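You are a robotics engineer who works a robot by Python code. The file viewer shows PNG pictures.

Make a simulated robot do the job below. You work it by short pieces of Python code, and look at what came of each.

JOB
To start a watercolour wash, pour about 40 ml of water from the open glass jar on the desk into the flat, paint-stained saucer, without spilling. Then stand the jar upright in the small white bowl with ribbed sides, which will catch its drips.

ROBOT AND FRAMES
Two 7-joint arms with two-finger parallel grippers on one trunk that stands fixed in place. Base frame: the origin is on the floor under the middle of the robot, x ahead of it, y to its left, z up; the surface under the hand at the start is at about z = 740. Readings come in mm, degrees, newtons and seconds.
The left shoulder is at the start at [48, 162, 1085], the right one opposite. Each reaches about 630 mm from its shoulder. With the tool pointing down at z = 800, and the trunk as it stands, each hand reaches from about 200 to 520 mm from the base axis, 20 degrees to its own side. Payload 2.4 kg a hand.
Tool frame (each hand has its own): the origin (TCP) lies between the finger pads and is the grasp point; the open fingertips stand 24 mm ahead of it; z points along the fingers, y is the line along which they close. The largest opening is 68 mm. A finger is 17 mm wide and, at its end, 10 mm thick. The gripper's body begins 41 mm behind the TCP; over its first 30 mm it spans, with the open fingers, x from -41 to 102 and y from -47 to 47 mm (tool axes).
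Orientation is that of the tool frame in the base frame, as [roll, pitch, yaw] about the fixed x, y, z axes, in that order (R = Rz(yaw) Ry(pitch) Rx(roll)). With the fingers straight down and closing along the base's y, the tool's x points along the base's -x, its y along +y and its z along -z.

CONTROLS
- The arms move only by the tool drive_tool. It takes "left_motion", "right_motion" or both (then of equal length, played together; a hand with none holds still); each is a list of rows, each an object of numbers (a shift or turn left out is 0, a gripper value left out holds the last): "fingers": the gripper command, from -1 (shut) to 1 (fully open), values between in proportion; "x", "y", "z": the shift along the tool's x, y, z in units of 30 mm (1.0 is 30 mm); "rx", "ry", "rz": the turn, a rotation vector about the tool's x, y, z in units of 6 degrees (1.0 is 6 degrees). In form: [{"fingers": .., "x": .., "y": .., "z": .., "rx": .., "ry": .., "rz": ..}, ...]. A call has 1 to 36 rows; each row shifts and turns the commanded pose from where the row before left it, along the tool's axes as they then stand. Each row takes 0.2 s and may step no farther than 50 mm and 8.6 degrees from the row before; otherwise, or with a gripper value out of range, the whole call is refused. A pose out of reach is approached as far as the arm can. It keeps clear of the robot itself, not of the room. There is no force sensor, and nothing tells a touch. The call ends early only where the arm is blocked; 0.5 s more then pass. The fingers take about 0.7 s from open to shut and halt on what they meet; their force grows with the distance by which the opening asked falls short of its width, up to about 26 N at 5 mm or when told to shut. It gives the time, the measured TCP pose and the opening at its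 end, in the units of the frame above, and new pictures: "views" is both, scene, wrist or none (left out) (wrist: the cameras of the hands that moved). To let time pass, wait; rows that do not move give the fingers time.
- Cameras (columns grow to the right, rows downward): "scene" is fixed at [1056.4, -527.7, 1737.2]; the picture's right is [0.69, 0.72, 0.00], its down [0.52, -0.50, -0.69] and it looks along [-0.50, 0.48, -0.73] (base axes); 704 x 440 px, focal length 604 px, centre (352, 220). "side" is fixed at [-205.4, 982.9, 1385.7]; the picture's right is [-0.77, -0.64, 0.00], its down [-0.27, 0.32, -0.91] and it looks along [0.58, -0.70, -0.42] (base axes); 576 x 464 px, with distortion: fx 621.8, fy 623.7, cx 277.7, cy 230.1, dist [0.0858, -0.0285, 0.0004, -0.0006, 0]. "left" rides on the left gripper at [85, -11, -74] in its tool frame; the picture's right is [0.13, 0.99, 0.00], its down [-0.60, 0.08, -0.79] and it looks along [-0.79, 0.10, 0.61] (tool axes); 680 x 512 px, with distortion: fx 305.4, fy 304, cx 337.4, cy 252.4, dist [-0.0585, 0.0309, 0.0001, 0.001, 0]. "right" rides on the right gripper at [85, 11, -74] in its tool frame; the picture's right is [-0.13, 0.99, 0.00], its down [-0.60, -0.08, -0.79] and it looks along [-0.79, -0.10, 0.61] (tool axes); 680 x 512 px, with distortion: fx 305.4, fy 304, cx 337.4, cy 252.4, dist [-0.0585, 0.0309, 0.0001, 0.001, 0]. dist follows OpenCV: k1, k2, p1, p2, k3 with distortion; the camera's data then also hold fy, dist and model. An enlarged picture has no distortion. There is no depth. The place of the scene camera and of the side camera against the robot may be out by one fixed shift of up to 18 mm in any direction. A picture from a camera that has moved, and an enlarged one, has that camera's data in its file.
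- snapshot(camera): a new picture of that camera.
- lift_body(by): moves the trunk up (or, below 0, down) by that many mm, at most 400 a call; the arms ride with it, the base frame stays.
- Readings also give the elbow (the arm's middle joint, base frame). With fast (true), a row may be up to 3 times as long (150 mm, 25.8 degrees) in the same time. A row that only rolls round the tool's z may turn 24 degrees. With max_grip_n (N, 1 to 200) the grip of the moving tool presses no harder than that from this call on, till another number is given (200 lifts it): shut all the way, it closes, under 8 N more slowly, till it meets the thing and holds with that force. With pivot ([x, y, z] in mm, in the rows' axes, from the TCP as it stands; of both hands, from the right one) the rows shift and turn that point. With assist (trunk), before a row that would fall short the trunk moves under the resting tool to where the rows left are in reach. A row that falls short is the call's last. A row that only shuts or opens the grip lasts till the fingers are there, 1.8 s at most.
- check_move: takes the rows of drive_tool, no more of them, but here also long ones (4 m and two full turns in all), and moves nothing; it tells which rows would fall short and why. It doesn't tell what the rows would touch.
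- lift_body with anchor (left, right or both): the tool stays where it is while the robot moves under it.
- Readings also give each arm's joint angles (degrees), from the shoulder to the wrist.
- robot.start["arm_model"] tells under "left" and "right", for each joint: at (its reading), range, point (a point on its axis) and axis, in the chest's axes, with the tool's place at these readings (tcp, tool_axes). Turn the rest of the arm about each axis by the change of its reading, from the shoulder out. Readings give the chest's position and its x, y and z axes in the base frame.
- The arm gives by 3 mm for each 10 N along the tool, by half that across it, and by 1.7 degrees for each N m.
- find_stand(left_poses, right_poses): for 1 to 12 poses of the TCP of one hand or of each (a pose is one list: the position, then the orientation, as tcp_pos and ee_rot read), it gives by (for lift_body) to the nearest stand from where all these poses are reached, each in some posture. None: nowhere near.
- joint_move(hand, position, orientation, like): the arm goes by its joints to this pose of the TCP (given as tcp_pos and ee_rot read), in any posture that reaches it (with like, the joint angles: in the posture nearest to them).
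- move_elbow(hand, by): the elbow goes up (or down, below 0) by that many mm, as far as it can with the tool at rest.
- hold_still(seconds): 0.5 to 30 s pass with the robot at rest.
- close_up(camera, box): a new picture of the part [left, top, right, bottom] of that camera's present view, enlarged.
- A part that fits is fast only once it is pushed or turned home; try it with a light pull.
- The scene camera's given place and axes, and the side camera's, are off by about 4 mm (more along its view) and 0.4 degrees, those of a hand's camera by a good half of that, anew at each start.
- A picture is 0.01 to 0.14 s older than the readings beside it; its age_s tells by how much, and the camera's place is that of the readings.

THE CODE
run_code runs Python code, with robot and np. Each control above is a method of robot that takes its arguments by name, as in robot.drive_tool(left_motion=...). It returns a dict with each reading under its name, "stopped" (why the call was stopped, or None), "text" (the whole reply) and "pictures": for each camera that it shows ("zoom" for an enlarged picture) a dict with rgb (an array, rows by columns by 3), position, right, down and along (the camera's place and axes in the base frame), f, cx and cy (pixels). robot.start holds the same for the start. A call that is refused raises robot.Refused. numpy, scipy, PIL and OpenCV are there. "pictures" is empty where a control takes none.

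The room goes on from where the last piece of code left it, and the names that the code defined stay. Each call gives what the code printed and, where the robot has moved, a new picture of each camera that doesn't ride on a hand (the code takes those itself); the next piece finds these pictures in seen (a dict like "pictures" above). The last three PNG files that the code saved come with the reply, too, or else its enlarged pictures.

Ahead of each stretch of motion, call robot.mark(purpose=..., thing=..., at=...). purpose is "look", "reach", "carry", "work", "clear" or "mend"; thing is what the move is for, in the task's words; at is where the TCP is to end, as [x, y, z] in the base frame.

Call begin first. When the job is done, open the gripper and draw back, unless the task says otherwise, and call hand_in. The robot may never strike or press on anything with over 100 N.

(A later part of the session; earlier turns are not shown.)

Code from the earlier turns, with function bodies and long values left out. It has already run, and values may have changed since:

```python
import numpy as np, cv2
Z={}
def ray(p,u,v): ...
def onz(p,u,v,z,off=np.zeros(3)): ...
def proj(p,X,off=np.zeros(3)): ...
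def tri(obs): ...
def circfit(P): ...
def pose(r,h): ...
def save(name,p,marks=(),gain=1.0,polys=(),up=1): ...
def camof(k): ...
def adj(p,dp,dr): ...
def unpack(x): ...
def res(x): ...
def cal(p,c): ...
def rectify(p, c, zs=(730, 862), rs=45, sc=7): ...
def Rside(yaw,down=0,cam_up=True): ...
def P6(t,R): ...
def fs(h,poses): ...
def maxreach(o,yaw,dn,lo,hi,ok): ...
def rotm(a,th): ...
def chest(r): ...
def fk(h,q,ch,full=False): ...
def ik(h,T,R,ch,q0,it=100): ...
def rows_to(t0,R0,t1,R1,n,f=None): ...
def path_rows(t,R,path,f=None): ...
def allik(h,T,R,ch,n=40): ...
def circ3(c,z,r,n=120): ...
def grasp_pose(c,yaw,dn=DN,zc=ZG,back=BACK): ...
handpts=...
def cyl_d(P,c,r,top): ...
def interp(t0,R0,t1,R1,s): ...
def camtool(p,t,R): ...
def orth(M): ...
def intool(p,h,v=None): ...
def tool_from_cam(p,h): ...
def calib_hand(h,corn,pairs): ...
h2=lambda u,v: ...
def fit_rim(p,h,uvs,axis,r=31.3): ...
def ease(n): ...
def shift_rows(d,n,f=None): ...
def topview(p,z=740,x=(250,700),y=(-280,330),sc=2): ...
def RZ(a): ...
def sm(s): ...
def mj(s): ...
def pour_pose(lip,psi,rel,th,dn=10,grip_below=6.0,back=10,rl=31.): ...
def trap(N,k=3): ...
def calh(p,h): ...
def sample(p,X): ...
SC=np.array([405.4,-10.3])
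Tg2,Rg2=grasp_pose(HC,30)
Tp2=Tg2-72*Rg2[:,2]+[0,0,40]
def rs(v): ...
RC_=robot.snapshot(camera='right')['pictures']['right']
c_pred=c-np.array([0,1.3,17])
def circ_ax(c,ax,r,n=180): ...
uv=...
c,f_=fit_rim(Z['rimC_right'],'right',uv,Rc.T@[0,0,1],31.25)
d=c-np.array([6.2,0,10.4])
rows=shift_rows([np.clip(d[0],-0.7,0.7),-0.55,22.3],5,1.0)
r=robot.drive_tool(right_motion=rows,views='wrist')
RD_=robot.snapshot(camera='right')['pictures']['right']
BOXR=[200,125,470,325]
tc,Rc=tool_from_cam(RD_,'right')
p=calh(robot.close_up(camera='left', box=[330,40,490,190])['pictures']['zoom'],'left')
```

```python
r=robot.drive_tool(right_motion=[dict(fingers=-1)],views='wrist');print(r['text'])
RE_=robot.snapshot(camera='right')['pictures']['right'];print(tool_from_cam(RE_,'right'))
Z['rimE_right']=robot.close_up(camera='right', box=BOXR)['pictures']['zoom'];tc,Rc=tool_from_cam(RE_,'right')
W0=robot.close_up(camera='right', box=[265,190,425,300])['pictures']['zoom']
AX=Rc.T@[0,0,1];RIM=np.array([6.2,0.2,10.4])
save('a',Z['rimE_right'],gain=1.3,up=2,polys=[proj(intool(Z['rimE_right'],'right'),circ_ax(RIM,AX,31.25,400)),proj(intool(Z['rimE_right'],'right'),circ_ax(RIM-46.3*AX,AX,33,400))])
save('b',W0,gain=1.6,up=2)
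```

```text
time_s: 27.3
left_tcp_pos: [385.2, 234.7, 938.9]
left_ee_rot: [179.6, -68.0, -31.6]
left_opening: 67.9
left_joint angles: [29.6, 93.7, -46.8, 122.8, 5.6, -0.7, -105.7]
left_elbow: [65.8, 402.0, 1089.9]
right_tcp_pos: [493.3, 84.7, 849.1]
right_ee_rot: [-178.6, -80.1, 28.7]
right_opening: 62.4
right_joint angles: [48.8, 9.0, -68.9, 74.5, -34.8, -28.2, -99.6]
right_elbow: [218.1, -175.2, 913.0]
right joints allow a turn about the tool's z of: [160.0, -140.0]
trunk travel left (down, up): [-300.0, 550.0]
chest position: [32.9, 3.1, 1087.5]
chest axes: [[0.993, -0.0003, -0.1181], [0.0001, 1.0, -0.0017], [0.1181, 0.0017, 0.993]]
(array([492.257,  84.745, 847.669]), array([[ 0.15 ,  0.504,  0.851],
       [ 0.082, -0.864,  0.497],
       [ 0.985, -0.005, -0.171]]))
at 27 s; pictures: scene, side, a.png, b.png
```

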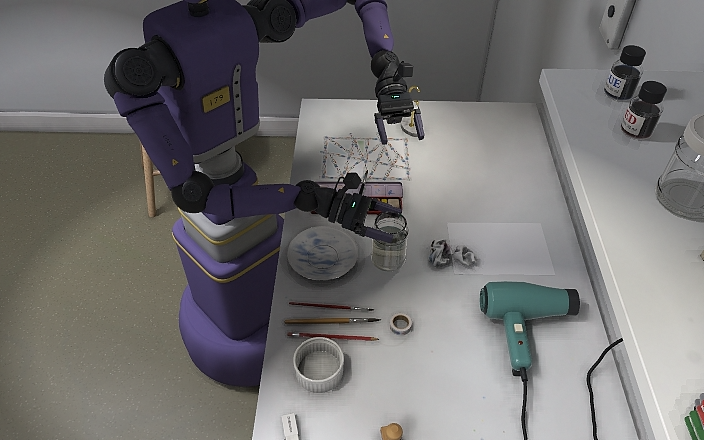

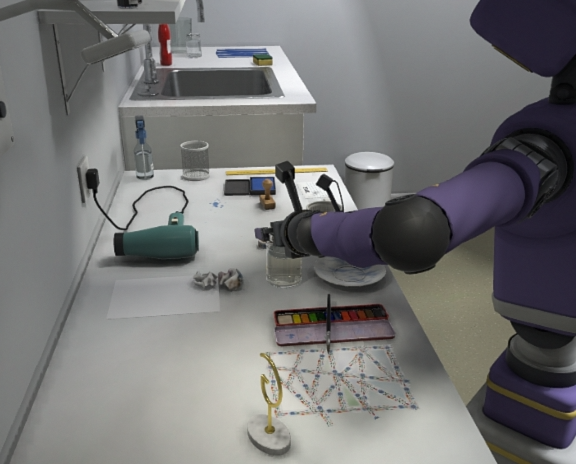

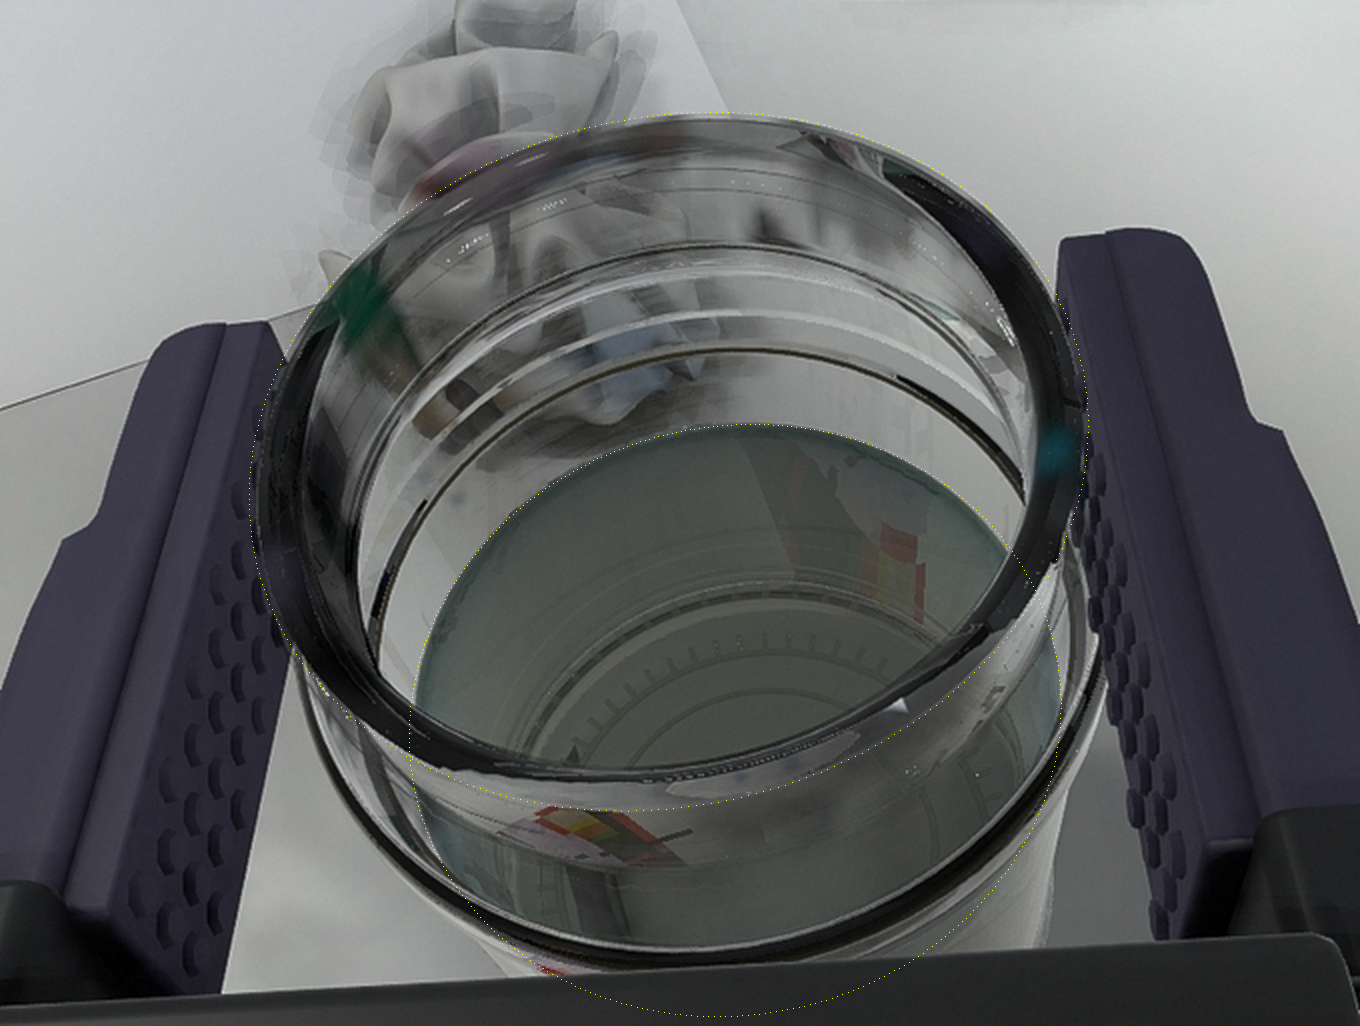

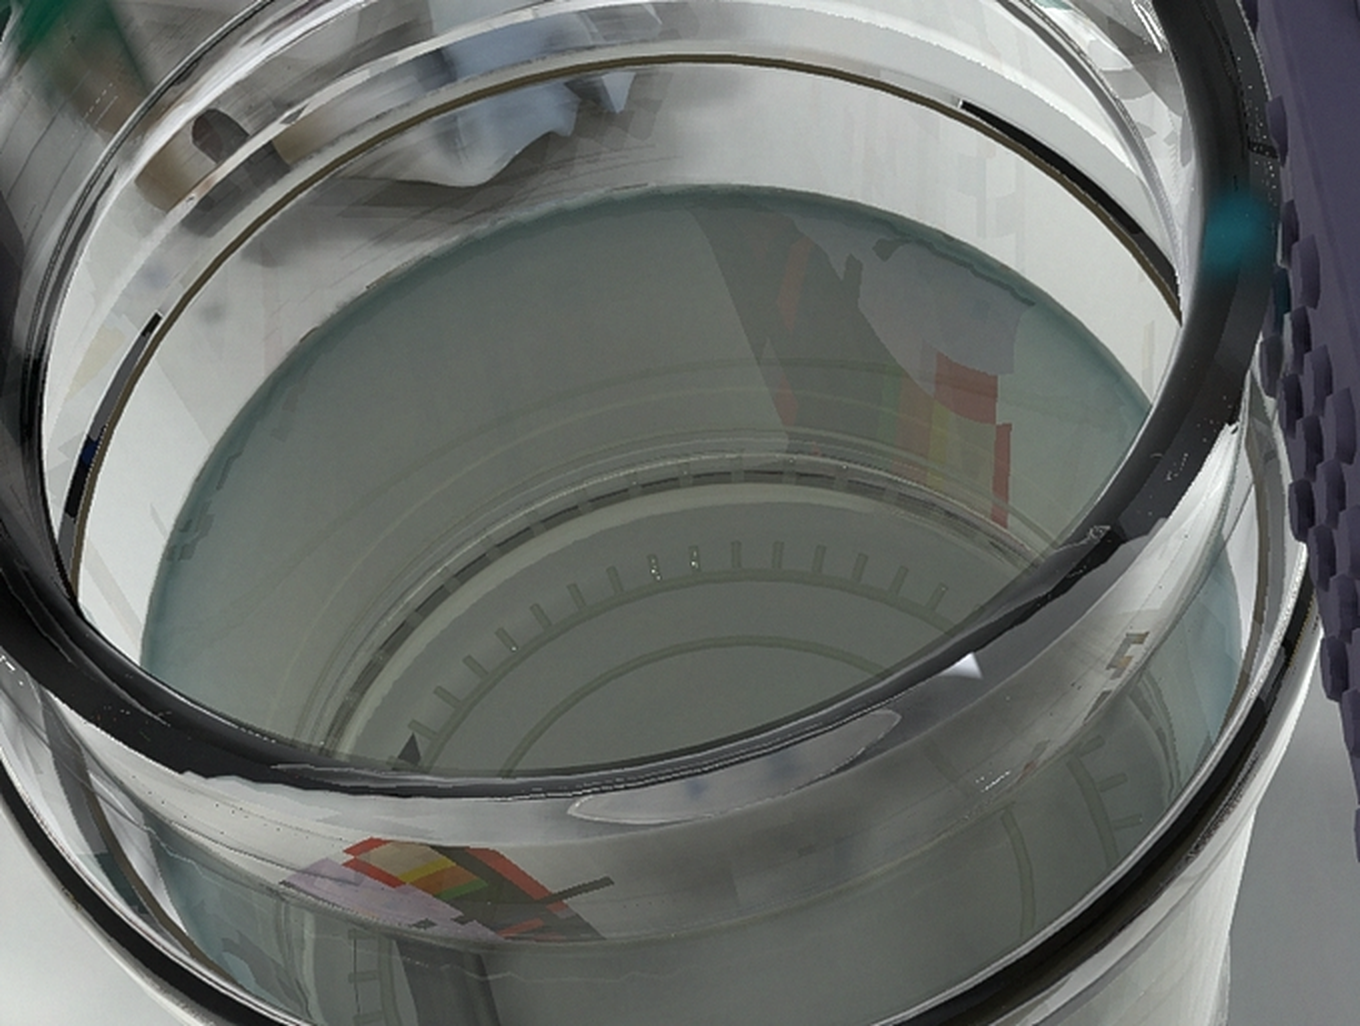

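```python
dd=np.arange(0.05,107.5,0.1)
def rin(d,rb=32.8): return np.interp(d,[0,15.5,19,24,104,107.5],[28.3,28.3,30.8,rb,rb,rb-2])
def vol(th,head=0,floor=107.5,rl=28.8):
    d=dd[dd<floor];r_=rin(d);t=np.radians(th)
    x0=rl-(d*np.cos(t)+head)/np.sin(t)   # wet where x>x0
    a=np.clip(x0/r_,-1,1);return (r_**2*(np.arccos(a)-a*np.sqrt(1-a*a))).sum()*0.1/1000
def v0(depth,floor=107.5): d=dd[(dd>depth)&(dd<floor)];return (np.pi*rin(d)**2).sum()*0.1/1000
print(v0(46.3))
for th in range(54,70): print(th,[round(v0(46.3,fl)-vol(th,h,fl),1) for h,fl in((0,107.5),(0,104),(1,107.5),(2,107.5))])
```

```text
206.14023177526775
54 [np.float64(-18.3), np.float64(-18.3), np.float64(-23.6), np.float64(-28.7)]
55 [np.float64(-13.3), np.float64(-13.3), np.float64(-18.7), np.float64(-24.0)]
56 [np.float64(-8.1), np.float64(-8.1), np.float64(-13.6), np.float64(-19.1)]
57 [np.float64(-2.6), np.float64(-2.6), np.float64(-8.2), np.float64(-13.9)]
58 [np.float64(3.3), np.float64(3.3), np.float64(-2.6), np.float64(-8.4)]
59 [np.float64(9.5), np.float64(9.5), np.float64(3.4), np.float64(-2.6)]
60 [np.float64(16.0), np.float64(16.0), np.float64(9.8), np.float64(3.6)]
61 [np.float64(22.8), np.float64(22.7), np.float64(16.5), np.float64(10.1)]
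62 [np.float64(29.9), np.float64(29.6), np.float64(23.5), np.float64(17.0)]
63 [np.float64(37.2), np.float64(36.5), np.float64(30.6), np.float64(24.1)]
64 [np.float64(44.4), np.float64(43.5), np.float64(37.9), np.float64(31.3)]
65 [np.float64(51.8), np.float64(50.4), np.float64(45.2), np.float64(38.6)]
66 [np.float64(59.1), np.float64(57.4), np.float64(52.6), np.float64(46.0)]
67 [np.float64(66.4), np.float64(64.2), np.float64(59.9), np.float64(53.3)]
68 [np.float64(73.6), np.float64(71.1), np.float64(67.2), np.float64(60.6)]
69 [np.float64(80.8), np.float64(77.8), np.float64(74.4), np.float64(67.9)]
at 27 s; pictures: none, as the robot has not moved
```

```python
tcmd=Tp2+Rg2@np.array([-38.3-0.42,0.25,77.0]);Rcmd=Rg2.copy();print(tcmd)
AX=np.array([np.cos(np.radians(10)),0,-np.sin(np.radians(10))])
PSI,REL=30,-45
U=np.array([np.cos(np.radians(PSI+REL)),np.sin(np.radians(PSI+REL)),0]);NN=np.array([-U[1],U[0],0])
LIPT=RIM+31*(Rside(PSI,10).T@U)     # lip in tool frame
def ppose(lip,th):
    R=rotm(NN,np.radians(th))@Rside(PSI,10);return np.array(lip)-R@LIPT,R
def jarpts(rim=None,ax=None):
    rim=RIM if rim is None else rim;ax=AX if ax is None else ax
    return np.vstack([circ_ax(rim-d_*ax,ax,r_,48) for d_,r_ in[(0,31.3),(10,32.3),(24,36.4),(31,36.4),(40,35.3),(50,35.3),(60,35.3),(70,35.3),(80,35.3),(90,35.3),(100,36.4),(112,36.4),(113.4,34),(113.4,17)]])
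JP=jarpts()
def clear(t,R,JP=JP):
    P=t+np.vstack([JP,handpts])@R.T;rs_=np.linalg.norm(P[:,:2]-SC,axis=1)
    zs=np.where(rs_<75,np.clip(744.6+0.355*(rs_-33.5),744.6,758.6),758.6);ds=np.hypot(np.maximum(rs_-75,0),P[:,2]-zs).min()
    # palette: box from corner (289,55) along (0.68,0.73)
    a=(P[:,:2]-[289,55])@np.array([0.683,0.731]);b=(P[:,:2]-[289,55])@np.array([-0.731,0.683])
    dp=np.sqrt(np.maximum(np.maximum(-a,a-210),0)**2+np.maximum(np.maximum(-b,b-110),0)**2+np.maximum(P[:,2]-760,0)**2).min()
    db=np.linalg.norm(P-[372,108,762],axis=1).min()
    return round(P[:,2].min()-739,1),round(ds,1),round(dp,1),round(db,1)
LIPXY=SC-14*U[:2]
lip0=tcmd+Rcmd@LIPT;print(lip0,LIPXY)
N=30;path=[];q=np.array(r['right_joint angles']);CH=chest(r)
for i in range(1,N+1):
    s=i/N;h=sm((s-0.12)/0.56);th=50*sm((s-0.42)/0.58)
    zl=lip0[2]+42*sm(s/0.24)
    zt_=835+(lip0[2]+42-835)*(np.cos(np.radians(th))-np.cos(np.radians(50)))/(1-np.cos(np.radians(50)))+8*np.sin(np.pi*th/50)
    z=zl-(lip0[2]+42-zt_)
    t,R=ppose(np.r_[lip0[:2]+(LIPXY-lip0[:2])*h,z],th);path.append((t,R));q,e=ik('right',t,R,CH,q)
    if i%2==0: print(i,round(th),t.round(0),round(z),clear(t,R),q.round(0))
rows=path_rows(tcmd,Rcmd,path,-1)
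ext=path_rows(*path[-1],[ppose(np.r_[LIPXY,z],th) for th,z in((55,822),(60,813),(65,807),(70,803))],-1)
for th,z in((55,824),(58,817),(60,814),(62,811),(65,808)): print(th,z,clear(*ppose(np.r_[LIPXY,z],th)))
print(robot.check_move(right_motion=rows+ext)['text'])
```

```text
[492.185  84.241 849.236]
[532.031  81.704 853.536] [391.877  -6.677]
2 0 [492.  84. 857.] 861 (np.float64(9.1), np.float64(27.9), np.float64(91.0), np.float64(80.7)) [  50.    9.  -70.   74.  -32.  -29. -101.]
4 0 [492.  84. 874.] 878 (np.float64(25.6), np.float64(28.4), np.float64(95.8), np.float64(94.8)) [  53.   11.  -71.   78.  -27.  -32. -103.]
6 0 [484.  79. 888.] 892 (np.float64(40.0), np.float64(28.8), np.float64(95.5), np.float64(90.1)) [  54.   14.  -72.   85.  -23.  -36. -106.]
8 0 [468.  69. 891.] 896 (np.float64(43.1), np.float64(23.7), np.float64(91.6), np.float64(78.0)) [  53.   18.  -73.   92.  -22.  -39. -107.]
10 0 [447.  56. 891.] 896 (np.float64(43.1), np.float64(23.5), np.float64(85.3), np.float64(64.1)) [  50.   22.  -73.  100.  -23.  -42. -107.]
12 0 [422.  40. 891.] 896 (np.float64(43.1), np.float64(23.5), np.float64(78.2), np.float64(54.7)) [  47.   27.  -73.  109.  -25.  -45. -107.]
14 1 [397.  25. 892.] 896 (np.float64(43.5), np.float64(24.4), np.float64(70.3), np.float64(53.3)) [  44.   32.  -73.  117.  -25.  -48. -107.]
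16 5 [376.  11. 896.] 897 (np.float64(45.1), np.float64(30.1), np.float64(60.9), np.float64(59.6)) [  43.   37.  -73.  125.  -21.  -52. -107.]
18 11 [360.   1. 901.] 897 (np.float64(46.7), np.float64(33.9), np.float64(54.7), np.float64(70.2)) [  43.   41.  -72.  132.  -13.  -55. -107.]
20 19 [353.  -4. 902.] 893 (np.float64(46.5), np.float64(33.1), np.float64(52.1), np.float64(78.1)) [  46.   43.  -71.  135.   -2.  -58. -106.]
22 28 [355.  -5. 898.] 884 (np.float64(43.0), np.float64(26.3), np.float64(48.2), np.float64(80.5)) [  49.   43.  -70.  134.   10.  -57. -105.]
24 36 [357.  -5. 888.] 869 (np.float64(36.3), np.float64(16.7), np.float64(40.5), np.float64(82.7)) [  51.   44.  -69.  131.   20.  -55. -105.]
26 43 [359.  -6. 876.] 853 (np.float64(28.5), np.float64(14.8), np.float64(31.7), np.float64(83.9)) [  52.   44.  -70.  127.   29.  -53. -105.]
28 48 [362.  -7. 866.] 840 (np.float64(22.3), np.float64(14.6), np.float64(24.8), np.float64(84.2)) [  53.   44.  -70.  124.   35.  -50. -106.]
30 50 [362.  -7. 862.] 835 (np.float64(19.9), np.float64(14.5), np.float64(22.3), np.float64(84.2)) [  53.   44.  -70.  122.   37.  -50. -107.]
55 824 (np.float64(16.3), np.float64(14.5), np.float64(17.8), np.float64(83.4))
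58 817 (np.float64(14.1), np.float64(13.2), np.float64(14.9), np.float64(82.4))
60 814 (np.float64(14.3), np.float64(13.2), np.float64(14.2), np.float64(82.4))
62 811 (np.float64(14.7), np.float64(13.4), np.float64(13.7), np.float64(82.3))
65 808 (np.float64(16.8), np.float64(15.2), np.float64(13.8), np.float64(82.6))
every row is in reach
at 27 s; pictures: scene, side
```

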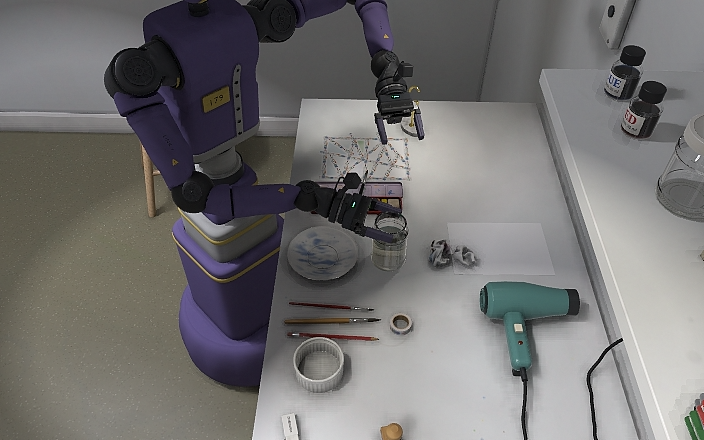

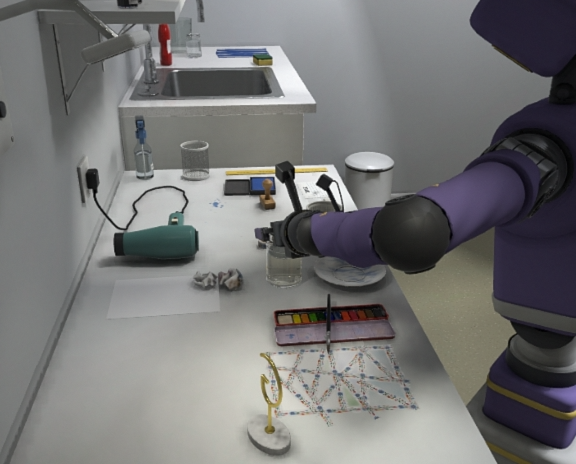

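```python
N=29;path=[]
for i in range(1,N+1):
    s=i/N;h=sm((s-0.12)/0.56);th=50*sm((s-0.42)/0.58)
    zl=lip0[2]+40*sm(s/0.24)
    z=zl-(lip0[2]+40-858)*(1-np.cos(np.radians(th)))/(1-np.cos(np.radians(50)))*0.35-(lip0[2]+40-858)*0.65*th/50
    t,R=ppose(np.r_[lip0[:2]+(LIPXY-lip0[:2])*h,z],th);path.append((t,R))
print([ (round(t[2]),clear(t,R)[1]) for t,R in path[::3]])
rows=path_rows(tcmd,Rcmd,path,-1)
c=robot.check_move(right_motion=rows)['text'];print(c)
def look(tag=''):
    global Rz_,Lz_,Sz_
    Rz_=robot.close_up(camera='right', box=BOXR)['pictures']['zoom']
    Lz_=calh(robot.close_up(camera='left', box=[400,100,660,295])['pictures']['zoom'],'left')
    Sz_=cal(robot.close_up(camera='scene', box=[255,175,385,295])['pictures']['zoom'],'scene')
    t,R=tool_from_cam(Rz_,'right');ax=R@AX;tr_,Rr_=pose(r,'right');a2=Rr_@AX
    print('tilt cam',np.degrees(np.arccos(ax[2])),'reading',np.degrees(np.arccos(a2[2])),'dir',np.degrees(np.arctan2(ax[1],ax[0])),'lip',t+R@LIPT,tr_+Rr_@LIPT)
    rings=[circ_ax(RIM,AX,31.25,300),circ_ax(RIM-111.5*AX,AX,36.4,300)]
    save('a',Rz_,gain=1.3,up=2,polys=[proj(intool(Rz_,'right'),rings[0])])
    save('b',Lz_,gain=1.4,up=2,polys=[proj(Lz_,t+g@R.T) for g in rings])
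    save('c',Sz_,gain=1.4,up=2,polys=[proj(Sz_,t+g@R.T) for g in rings])
if 'every row' in c:
    robot.mark(purpose='carry',thing='open glass jar, to the paint-stained saucer',at=[float(v) for v in path[-1][0]])
    r=robot.drive_tool(right_motion=rows);print(r['text']);tcmd,Rcmd=path[-1]
    look()
```

```text
[(851, np.float64(27.9)), (874, np.float64(28.2)), (889, np.float64(24.1)), (889, np.float64(21.5)), (889, np.float64(21.4)), (890, np.float64(24.1)), (892, np.float64(22.6)), (891, np.float64(17.9)), (888, np.float64(23.0)), (885, np.float64(30.9))]
every row is in reach
time_s: 33.6
left_tcp_pos: [385.5, 234.7, 939.0]
left_ee_rot: [179.6, -68.0, -31.6]
left_opening: 67.9
left_joint angles: [29.7, 93.7, -46.9, 122.6, 5.6, -0.5, -105.7]
left_elbow: [65.8, 402.0, 1089.9]
right_tcp_pos: [363.0, -7.6, 885.9]
right_ee_rot: [-140.1, -32.8, -6.6]
right_opening: 62.1
right_joint angles: [56.2, 44.5, -68.6, 126.8, 39.6, -54.1, -105.3]
right_elbow: [197.6, -310.3, 972.7]
right joints allow a turn about the tool's z of: [240.0, -160.0]
trunk travel left (down, up): [-300.0, 550.0]
chest position: [33.5, 1.6, 1087.7]
chest axes: [[0.993, -0.0001, -0.1183], [0.0, 1.0, -0.0011], [0.1183, 0.0011, 0.993]]
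tilt cam 49.736550298492986 reading 49.800121790145845 dir -14.8051536601183 lip [392.744  -6.185 856.793] [392.604  -7.453 858.767]
at 34 s; pictures: scene, side, a.png, b.png, c.png
```

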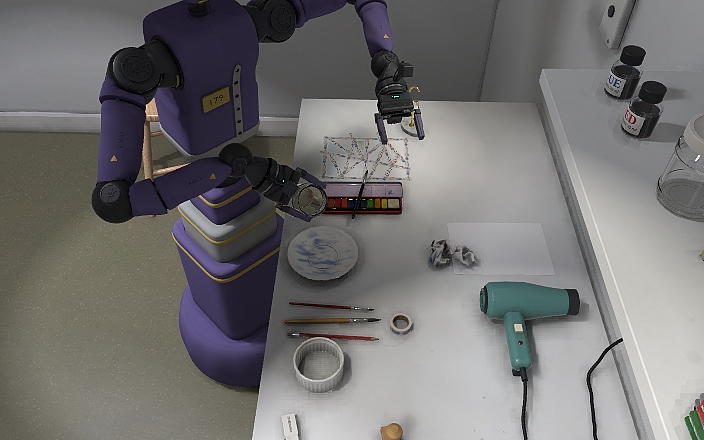

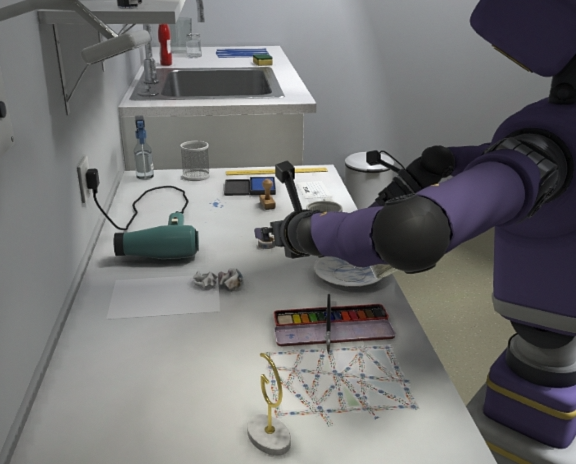

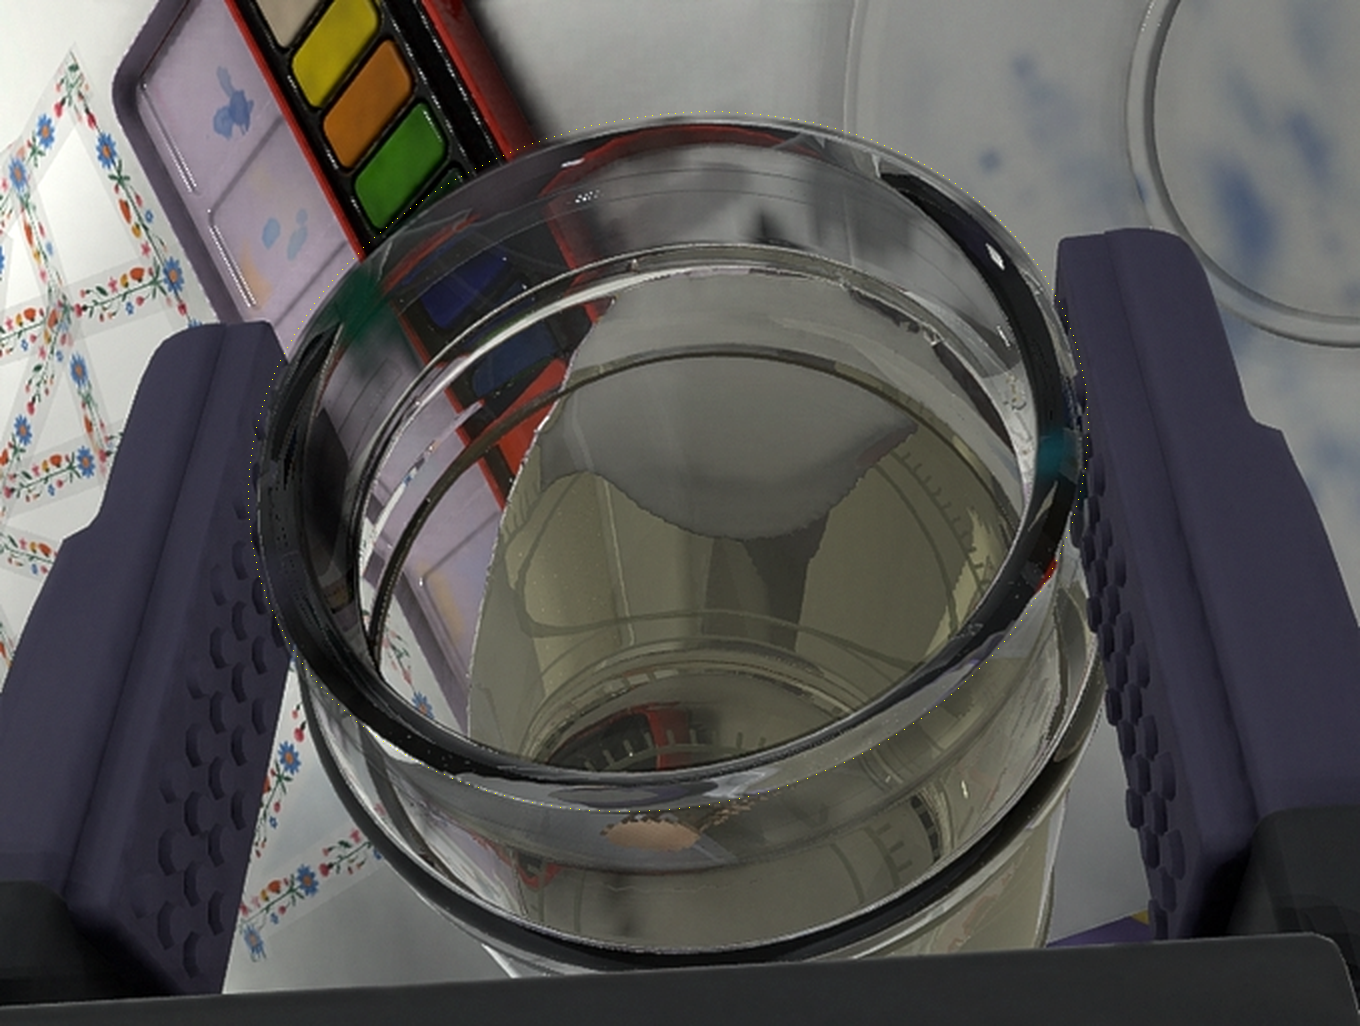

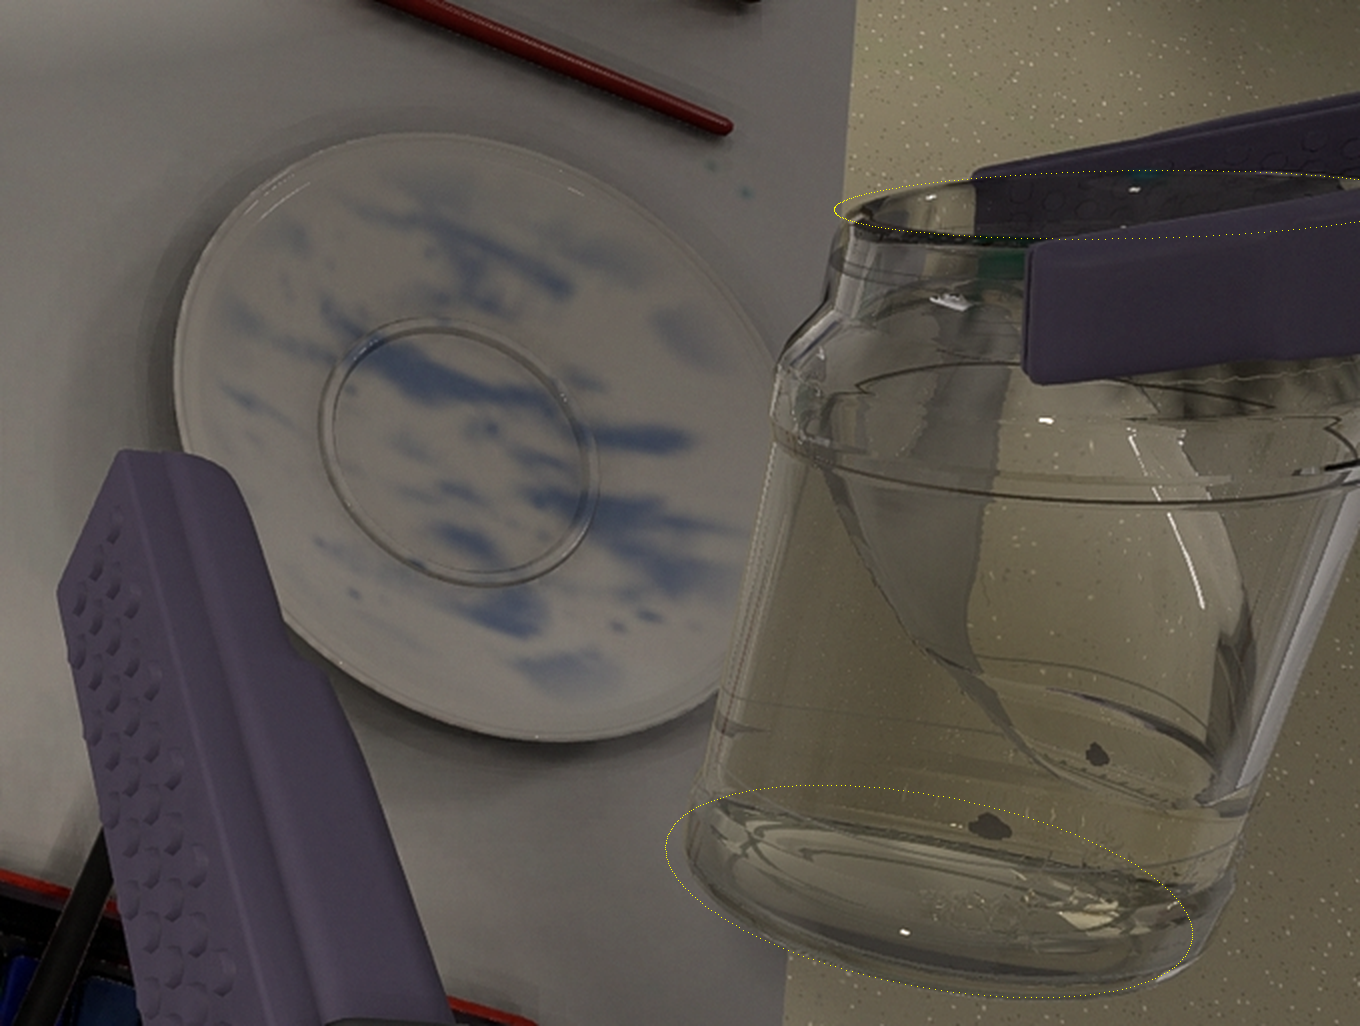

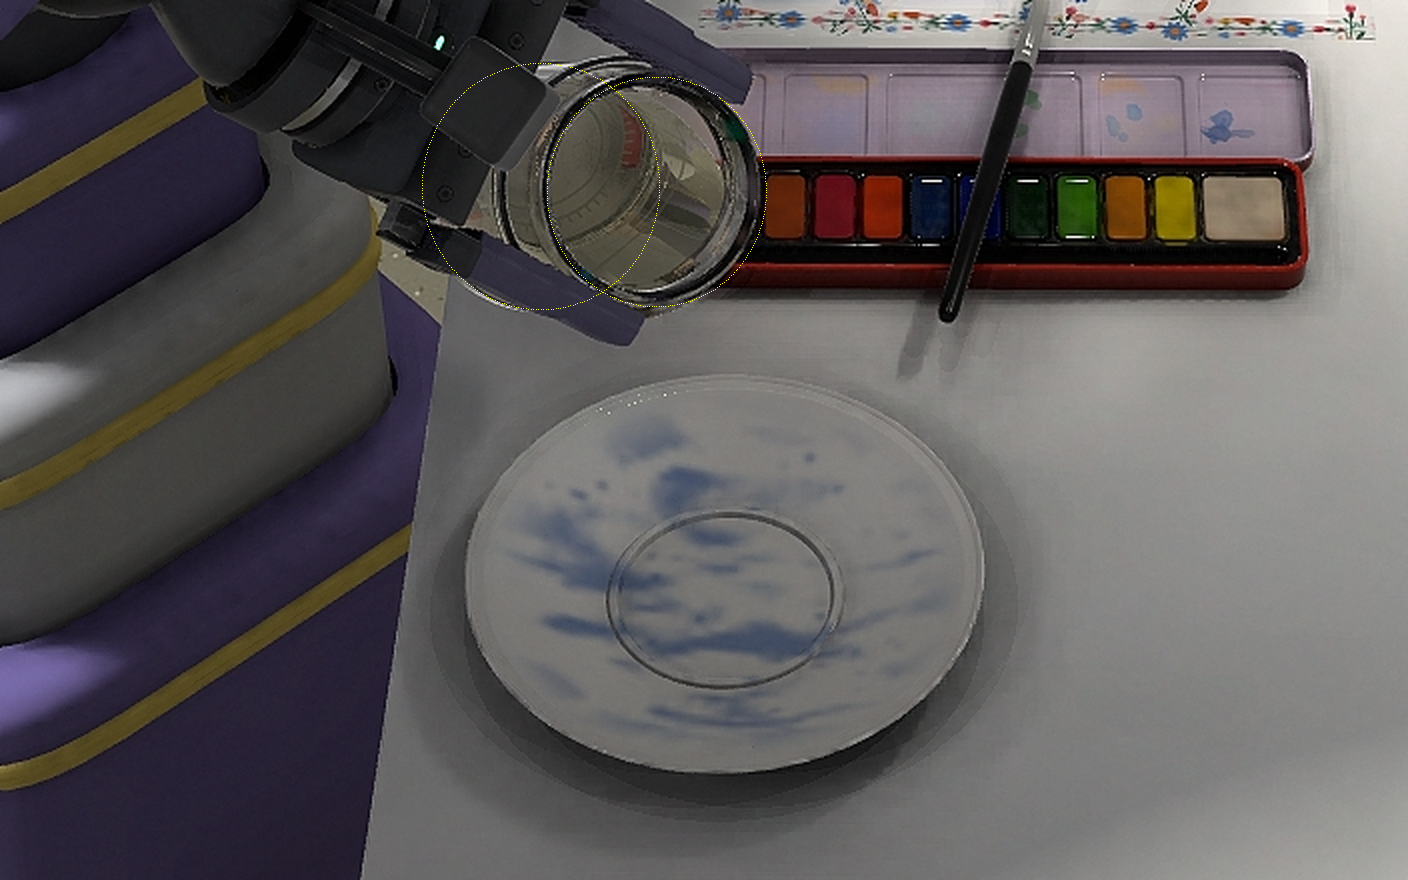

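```python
Rz50=Rz_
path=[]
for i in range(1,17):
    th=50+10*np.interp(i,[0,1,7,15,16],[0,0.04,0.56,0.98,1]);z=858-39*sm(i/8)-5*sm((i-7)/9)
    path.append(ppose(np.r_[LIPXY,z],th))
print([clear(*p_)[:3] for p_ in path[5::2]])
rows=path_rows(tcmd,Rcmd,path,-1)
robot.mark(purpose='work',thing='pour water from the jar into the saucer',at=[float(v) for v in ppose(np.r_[LIPXY,810],63.5)[0]])
r=robot.drive_tool(right_motion=rows);print(r['text']);tcmd,Rcmd=path[-1]
look()
```

```text
[(np.float64(17.0), np.float64(14.9), np.float64(18.3)), (np.float64(12.9), np.float64(12.4), np.float64(14.9)), (np.float64(13.5), np.float64(12.7), np.float64(15.0)), (np.float64(13.5), np.float64(12.6), np.float64(14.5)), (np.float64(13.8), np.float64(12.7), np.float64(14.1)), (np.float64(14.3), np.float64(13.2), np.float64(14.2))]
time_s: 37.7
left_tcp_pos: [385.6, 234.7, 939.0]
left_ee_rot: [179.6, -68.0, -31.5]
left_opening: 67.9
left_joint angles: [29.7, 93.7, -46.9, 122.6, 5.6, -0.5, -105.7]
left_elbow: [65.8, 402.0, 1089.9]
right_tcp_pos: [367.9, -8.1, 845.8]
right_ee_rot: [-138.6, -22.9, -7.2]
right_opening: 62.1
right_joint angles: [55.1, 43.4, -71.3, 116.5, 50.4, -46.6, -111.0]
right_elbow: [196.3, -312.6, 965.7]
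right joints allow a turn about the tool's z of: [280.0, -170.0]
trunk travel left (down, up): [-300.0, 550.0]
chest position: [33.6, 1.7, 1087.7]
chest axes: [[0.993, -0.0001, -0.1184], [0.0, 1.0, -0.0012], [0.1184, 0.0012, 0.993]]
tilt cam 59.761699155514286 reading 59.78795184786552 dir -14.851498800328043 lip [393.081  -7.178 811.678] [392.527  -6.614 814.115]
at 38 s; pictures: scene, side, a.png, b.png, c.png
```

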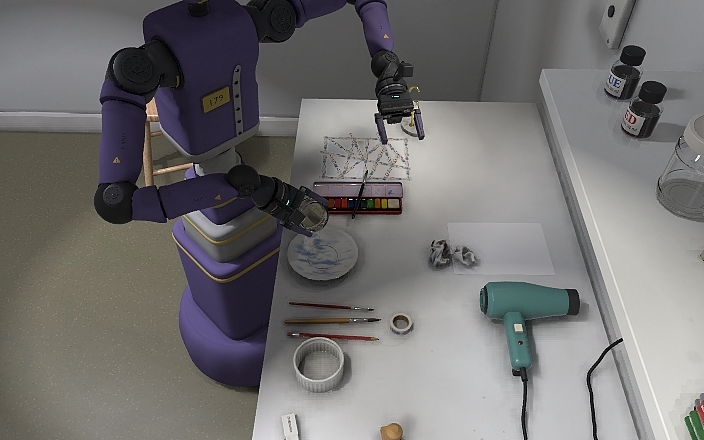

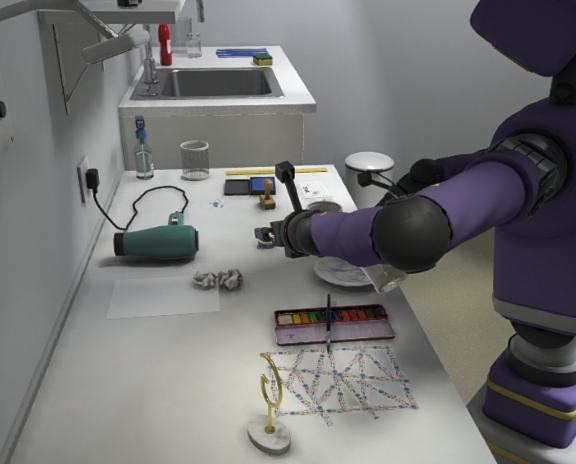

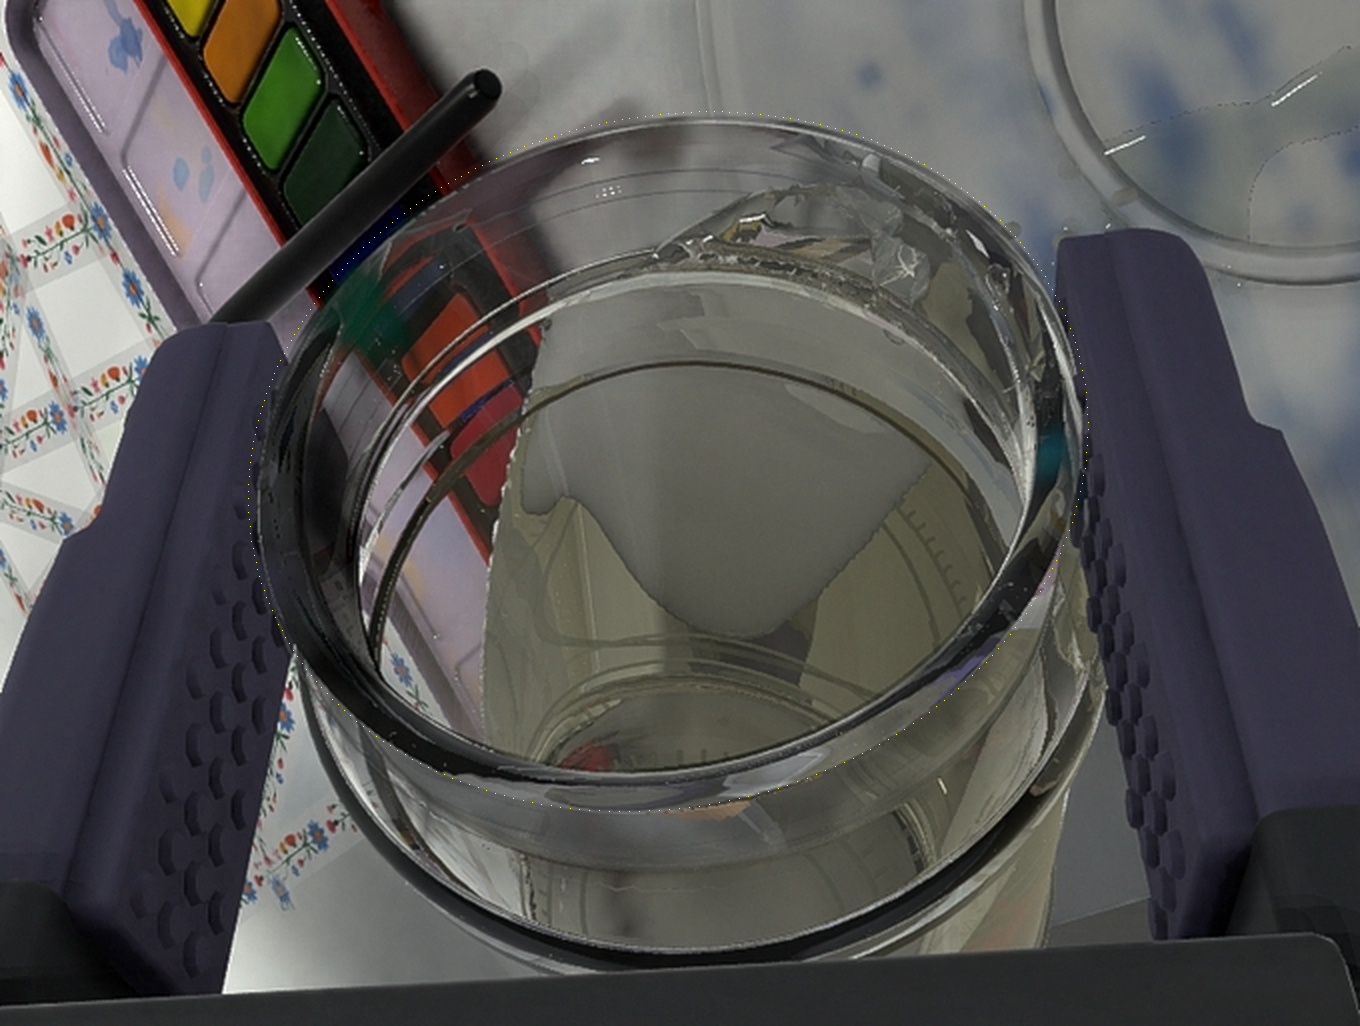

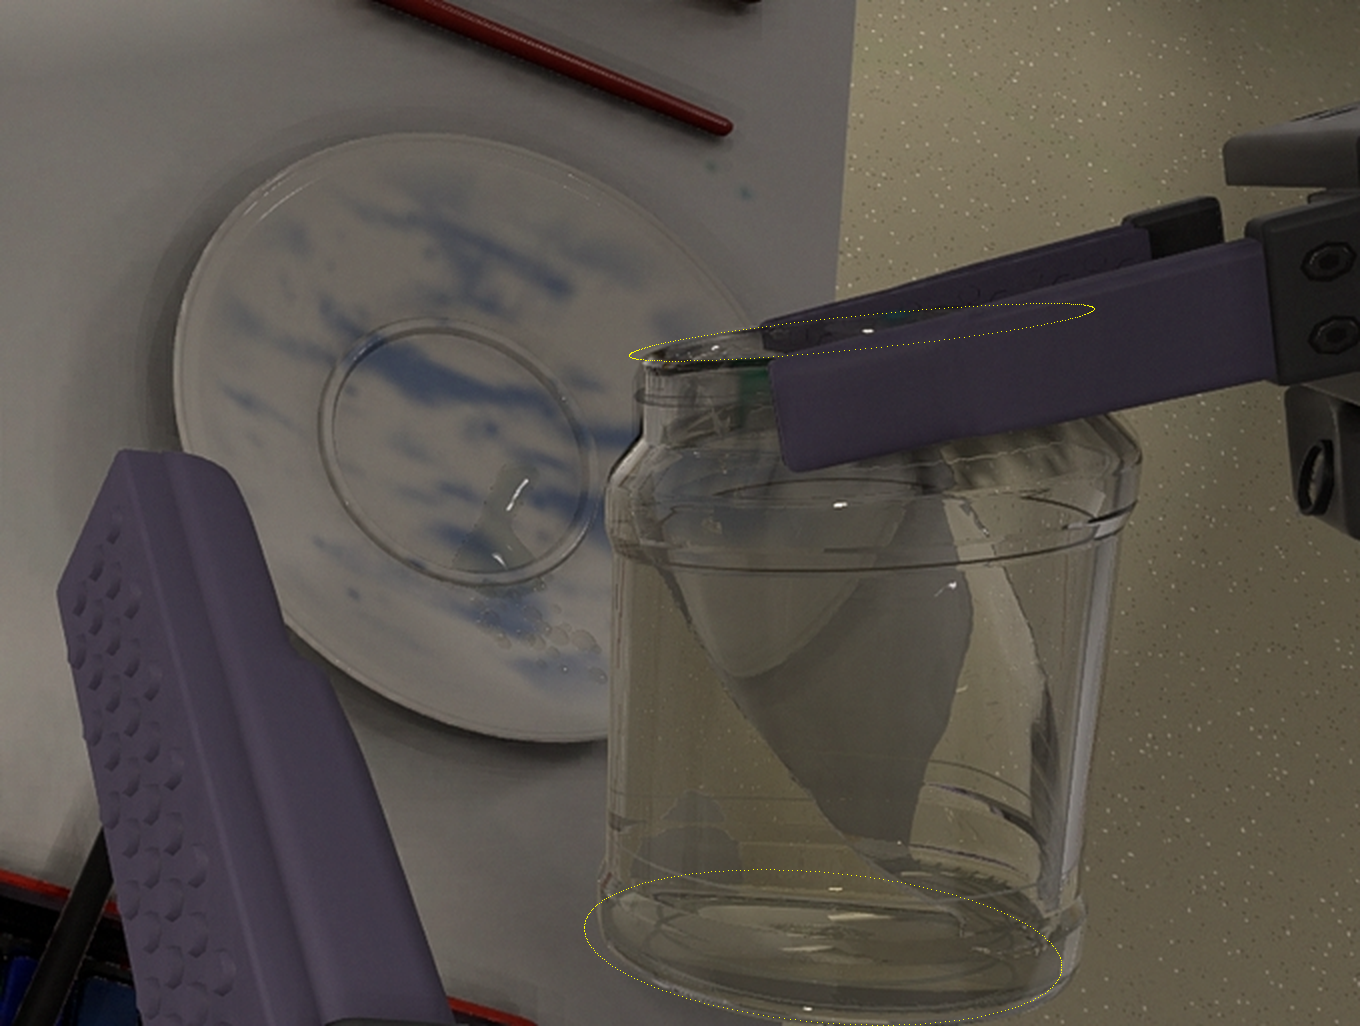

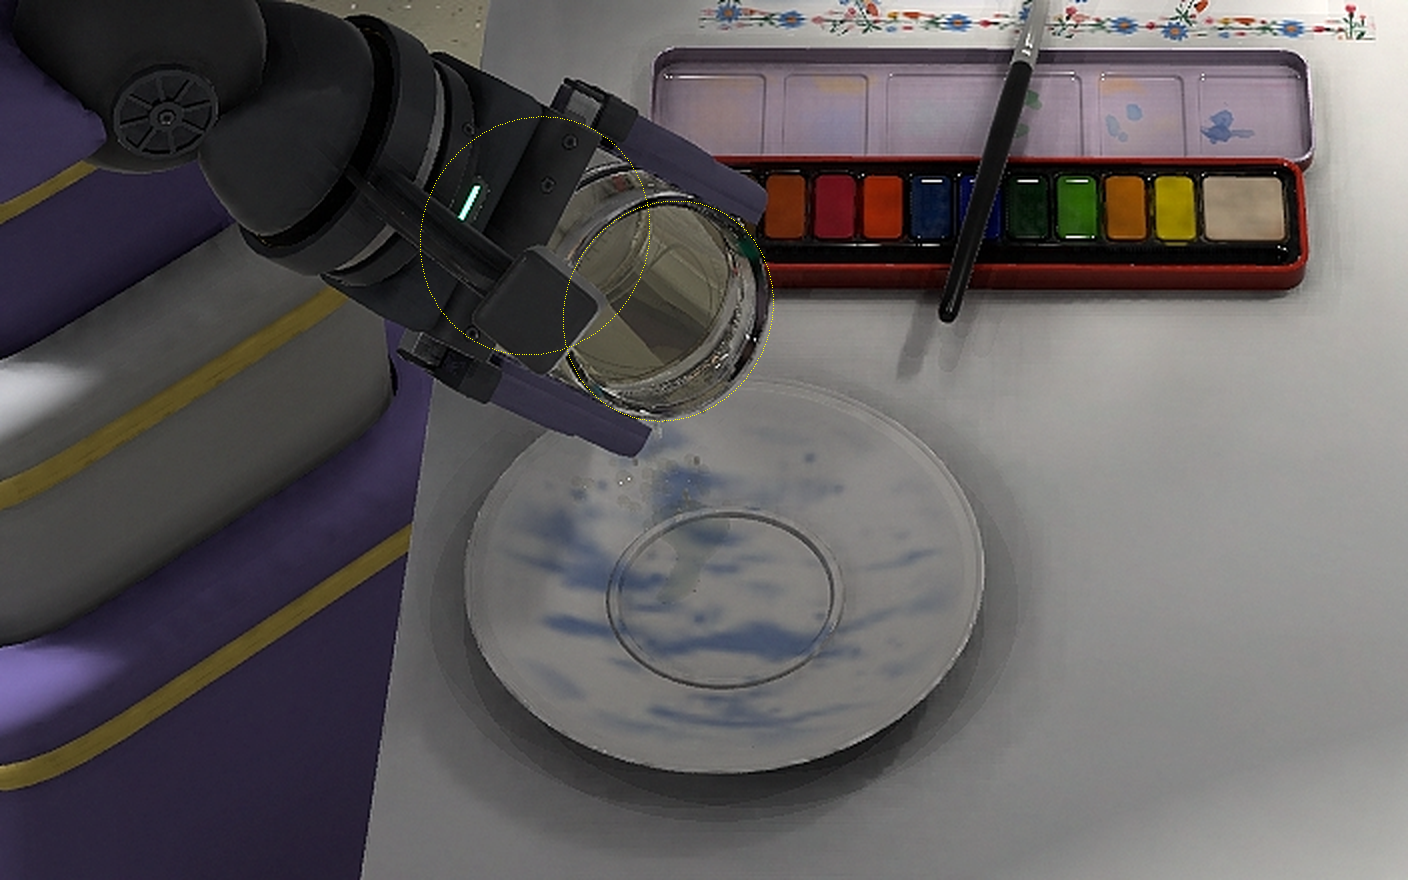

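```python
def onsau(p,u,v):
    z=748
    for _ in range(8):
        X=onz(p,u,v,z);z=np.clip(744.6+0.355*(np.linalg.norm(X[:2]-SC)-33.5),744.6,758.5)
    d=X[:2]-SC;return np.array([d@U[:2],d@NN[:2],z]).round(1)
for uv in[(578,485),(626,480),(650,465),(697,462),(680,505),(690,560),(668,595)]: print(uv,onsau(Sz_,*h2(*uv)))
for uv in[(600,675),(585,640),(555,632),(490,610),(520,490)]: print(uv,onsau(Lz_,*h2(*uv)))
A=cal(robot.close_up(camera='scene', box=[278,205,358,270])['pictures']['zoom'],'scene');save('a',A,gain=1.5,up=2)
B=calh(robot.close_up(camera='left', box=[455,145,600,270])['pictures']['zoom'],'left');save('b',B,gain=1.8,up=2)
C=cal(robot.close_up(camera='side', box=[315,235,415,315])['pictures']['zoom'],'side');save('c',C,gain=1.6,up=2)
```

```text
(578, 485) [-52.7 -22.1 753. ]
(626, 480) [-49.8  -8.  750.6]
(650, 465) [-51.5   0.7 751. ]
(697, 462) [-46.8  13.8 750. ]
(680, 505) [-37.3   3.4 746. ]
(690, 560) [-17.8  -2.9 744.6]
(668, 595) [ -8.8 -14.4 744.6]
(600, 675) [-61.2  -4.8 754.5]
(585, 640) [-52.3  -7.3 751.4]
(555, 632) [-48.8  -2.2 750. ]
(490, 610) [-40.2   8.9 747.3]
(520, 490) [-13.  -12.2 744.6]
at 41 s; pictures: a.png, b.png, c.png
```

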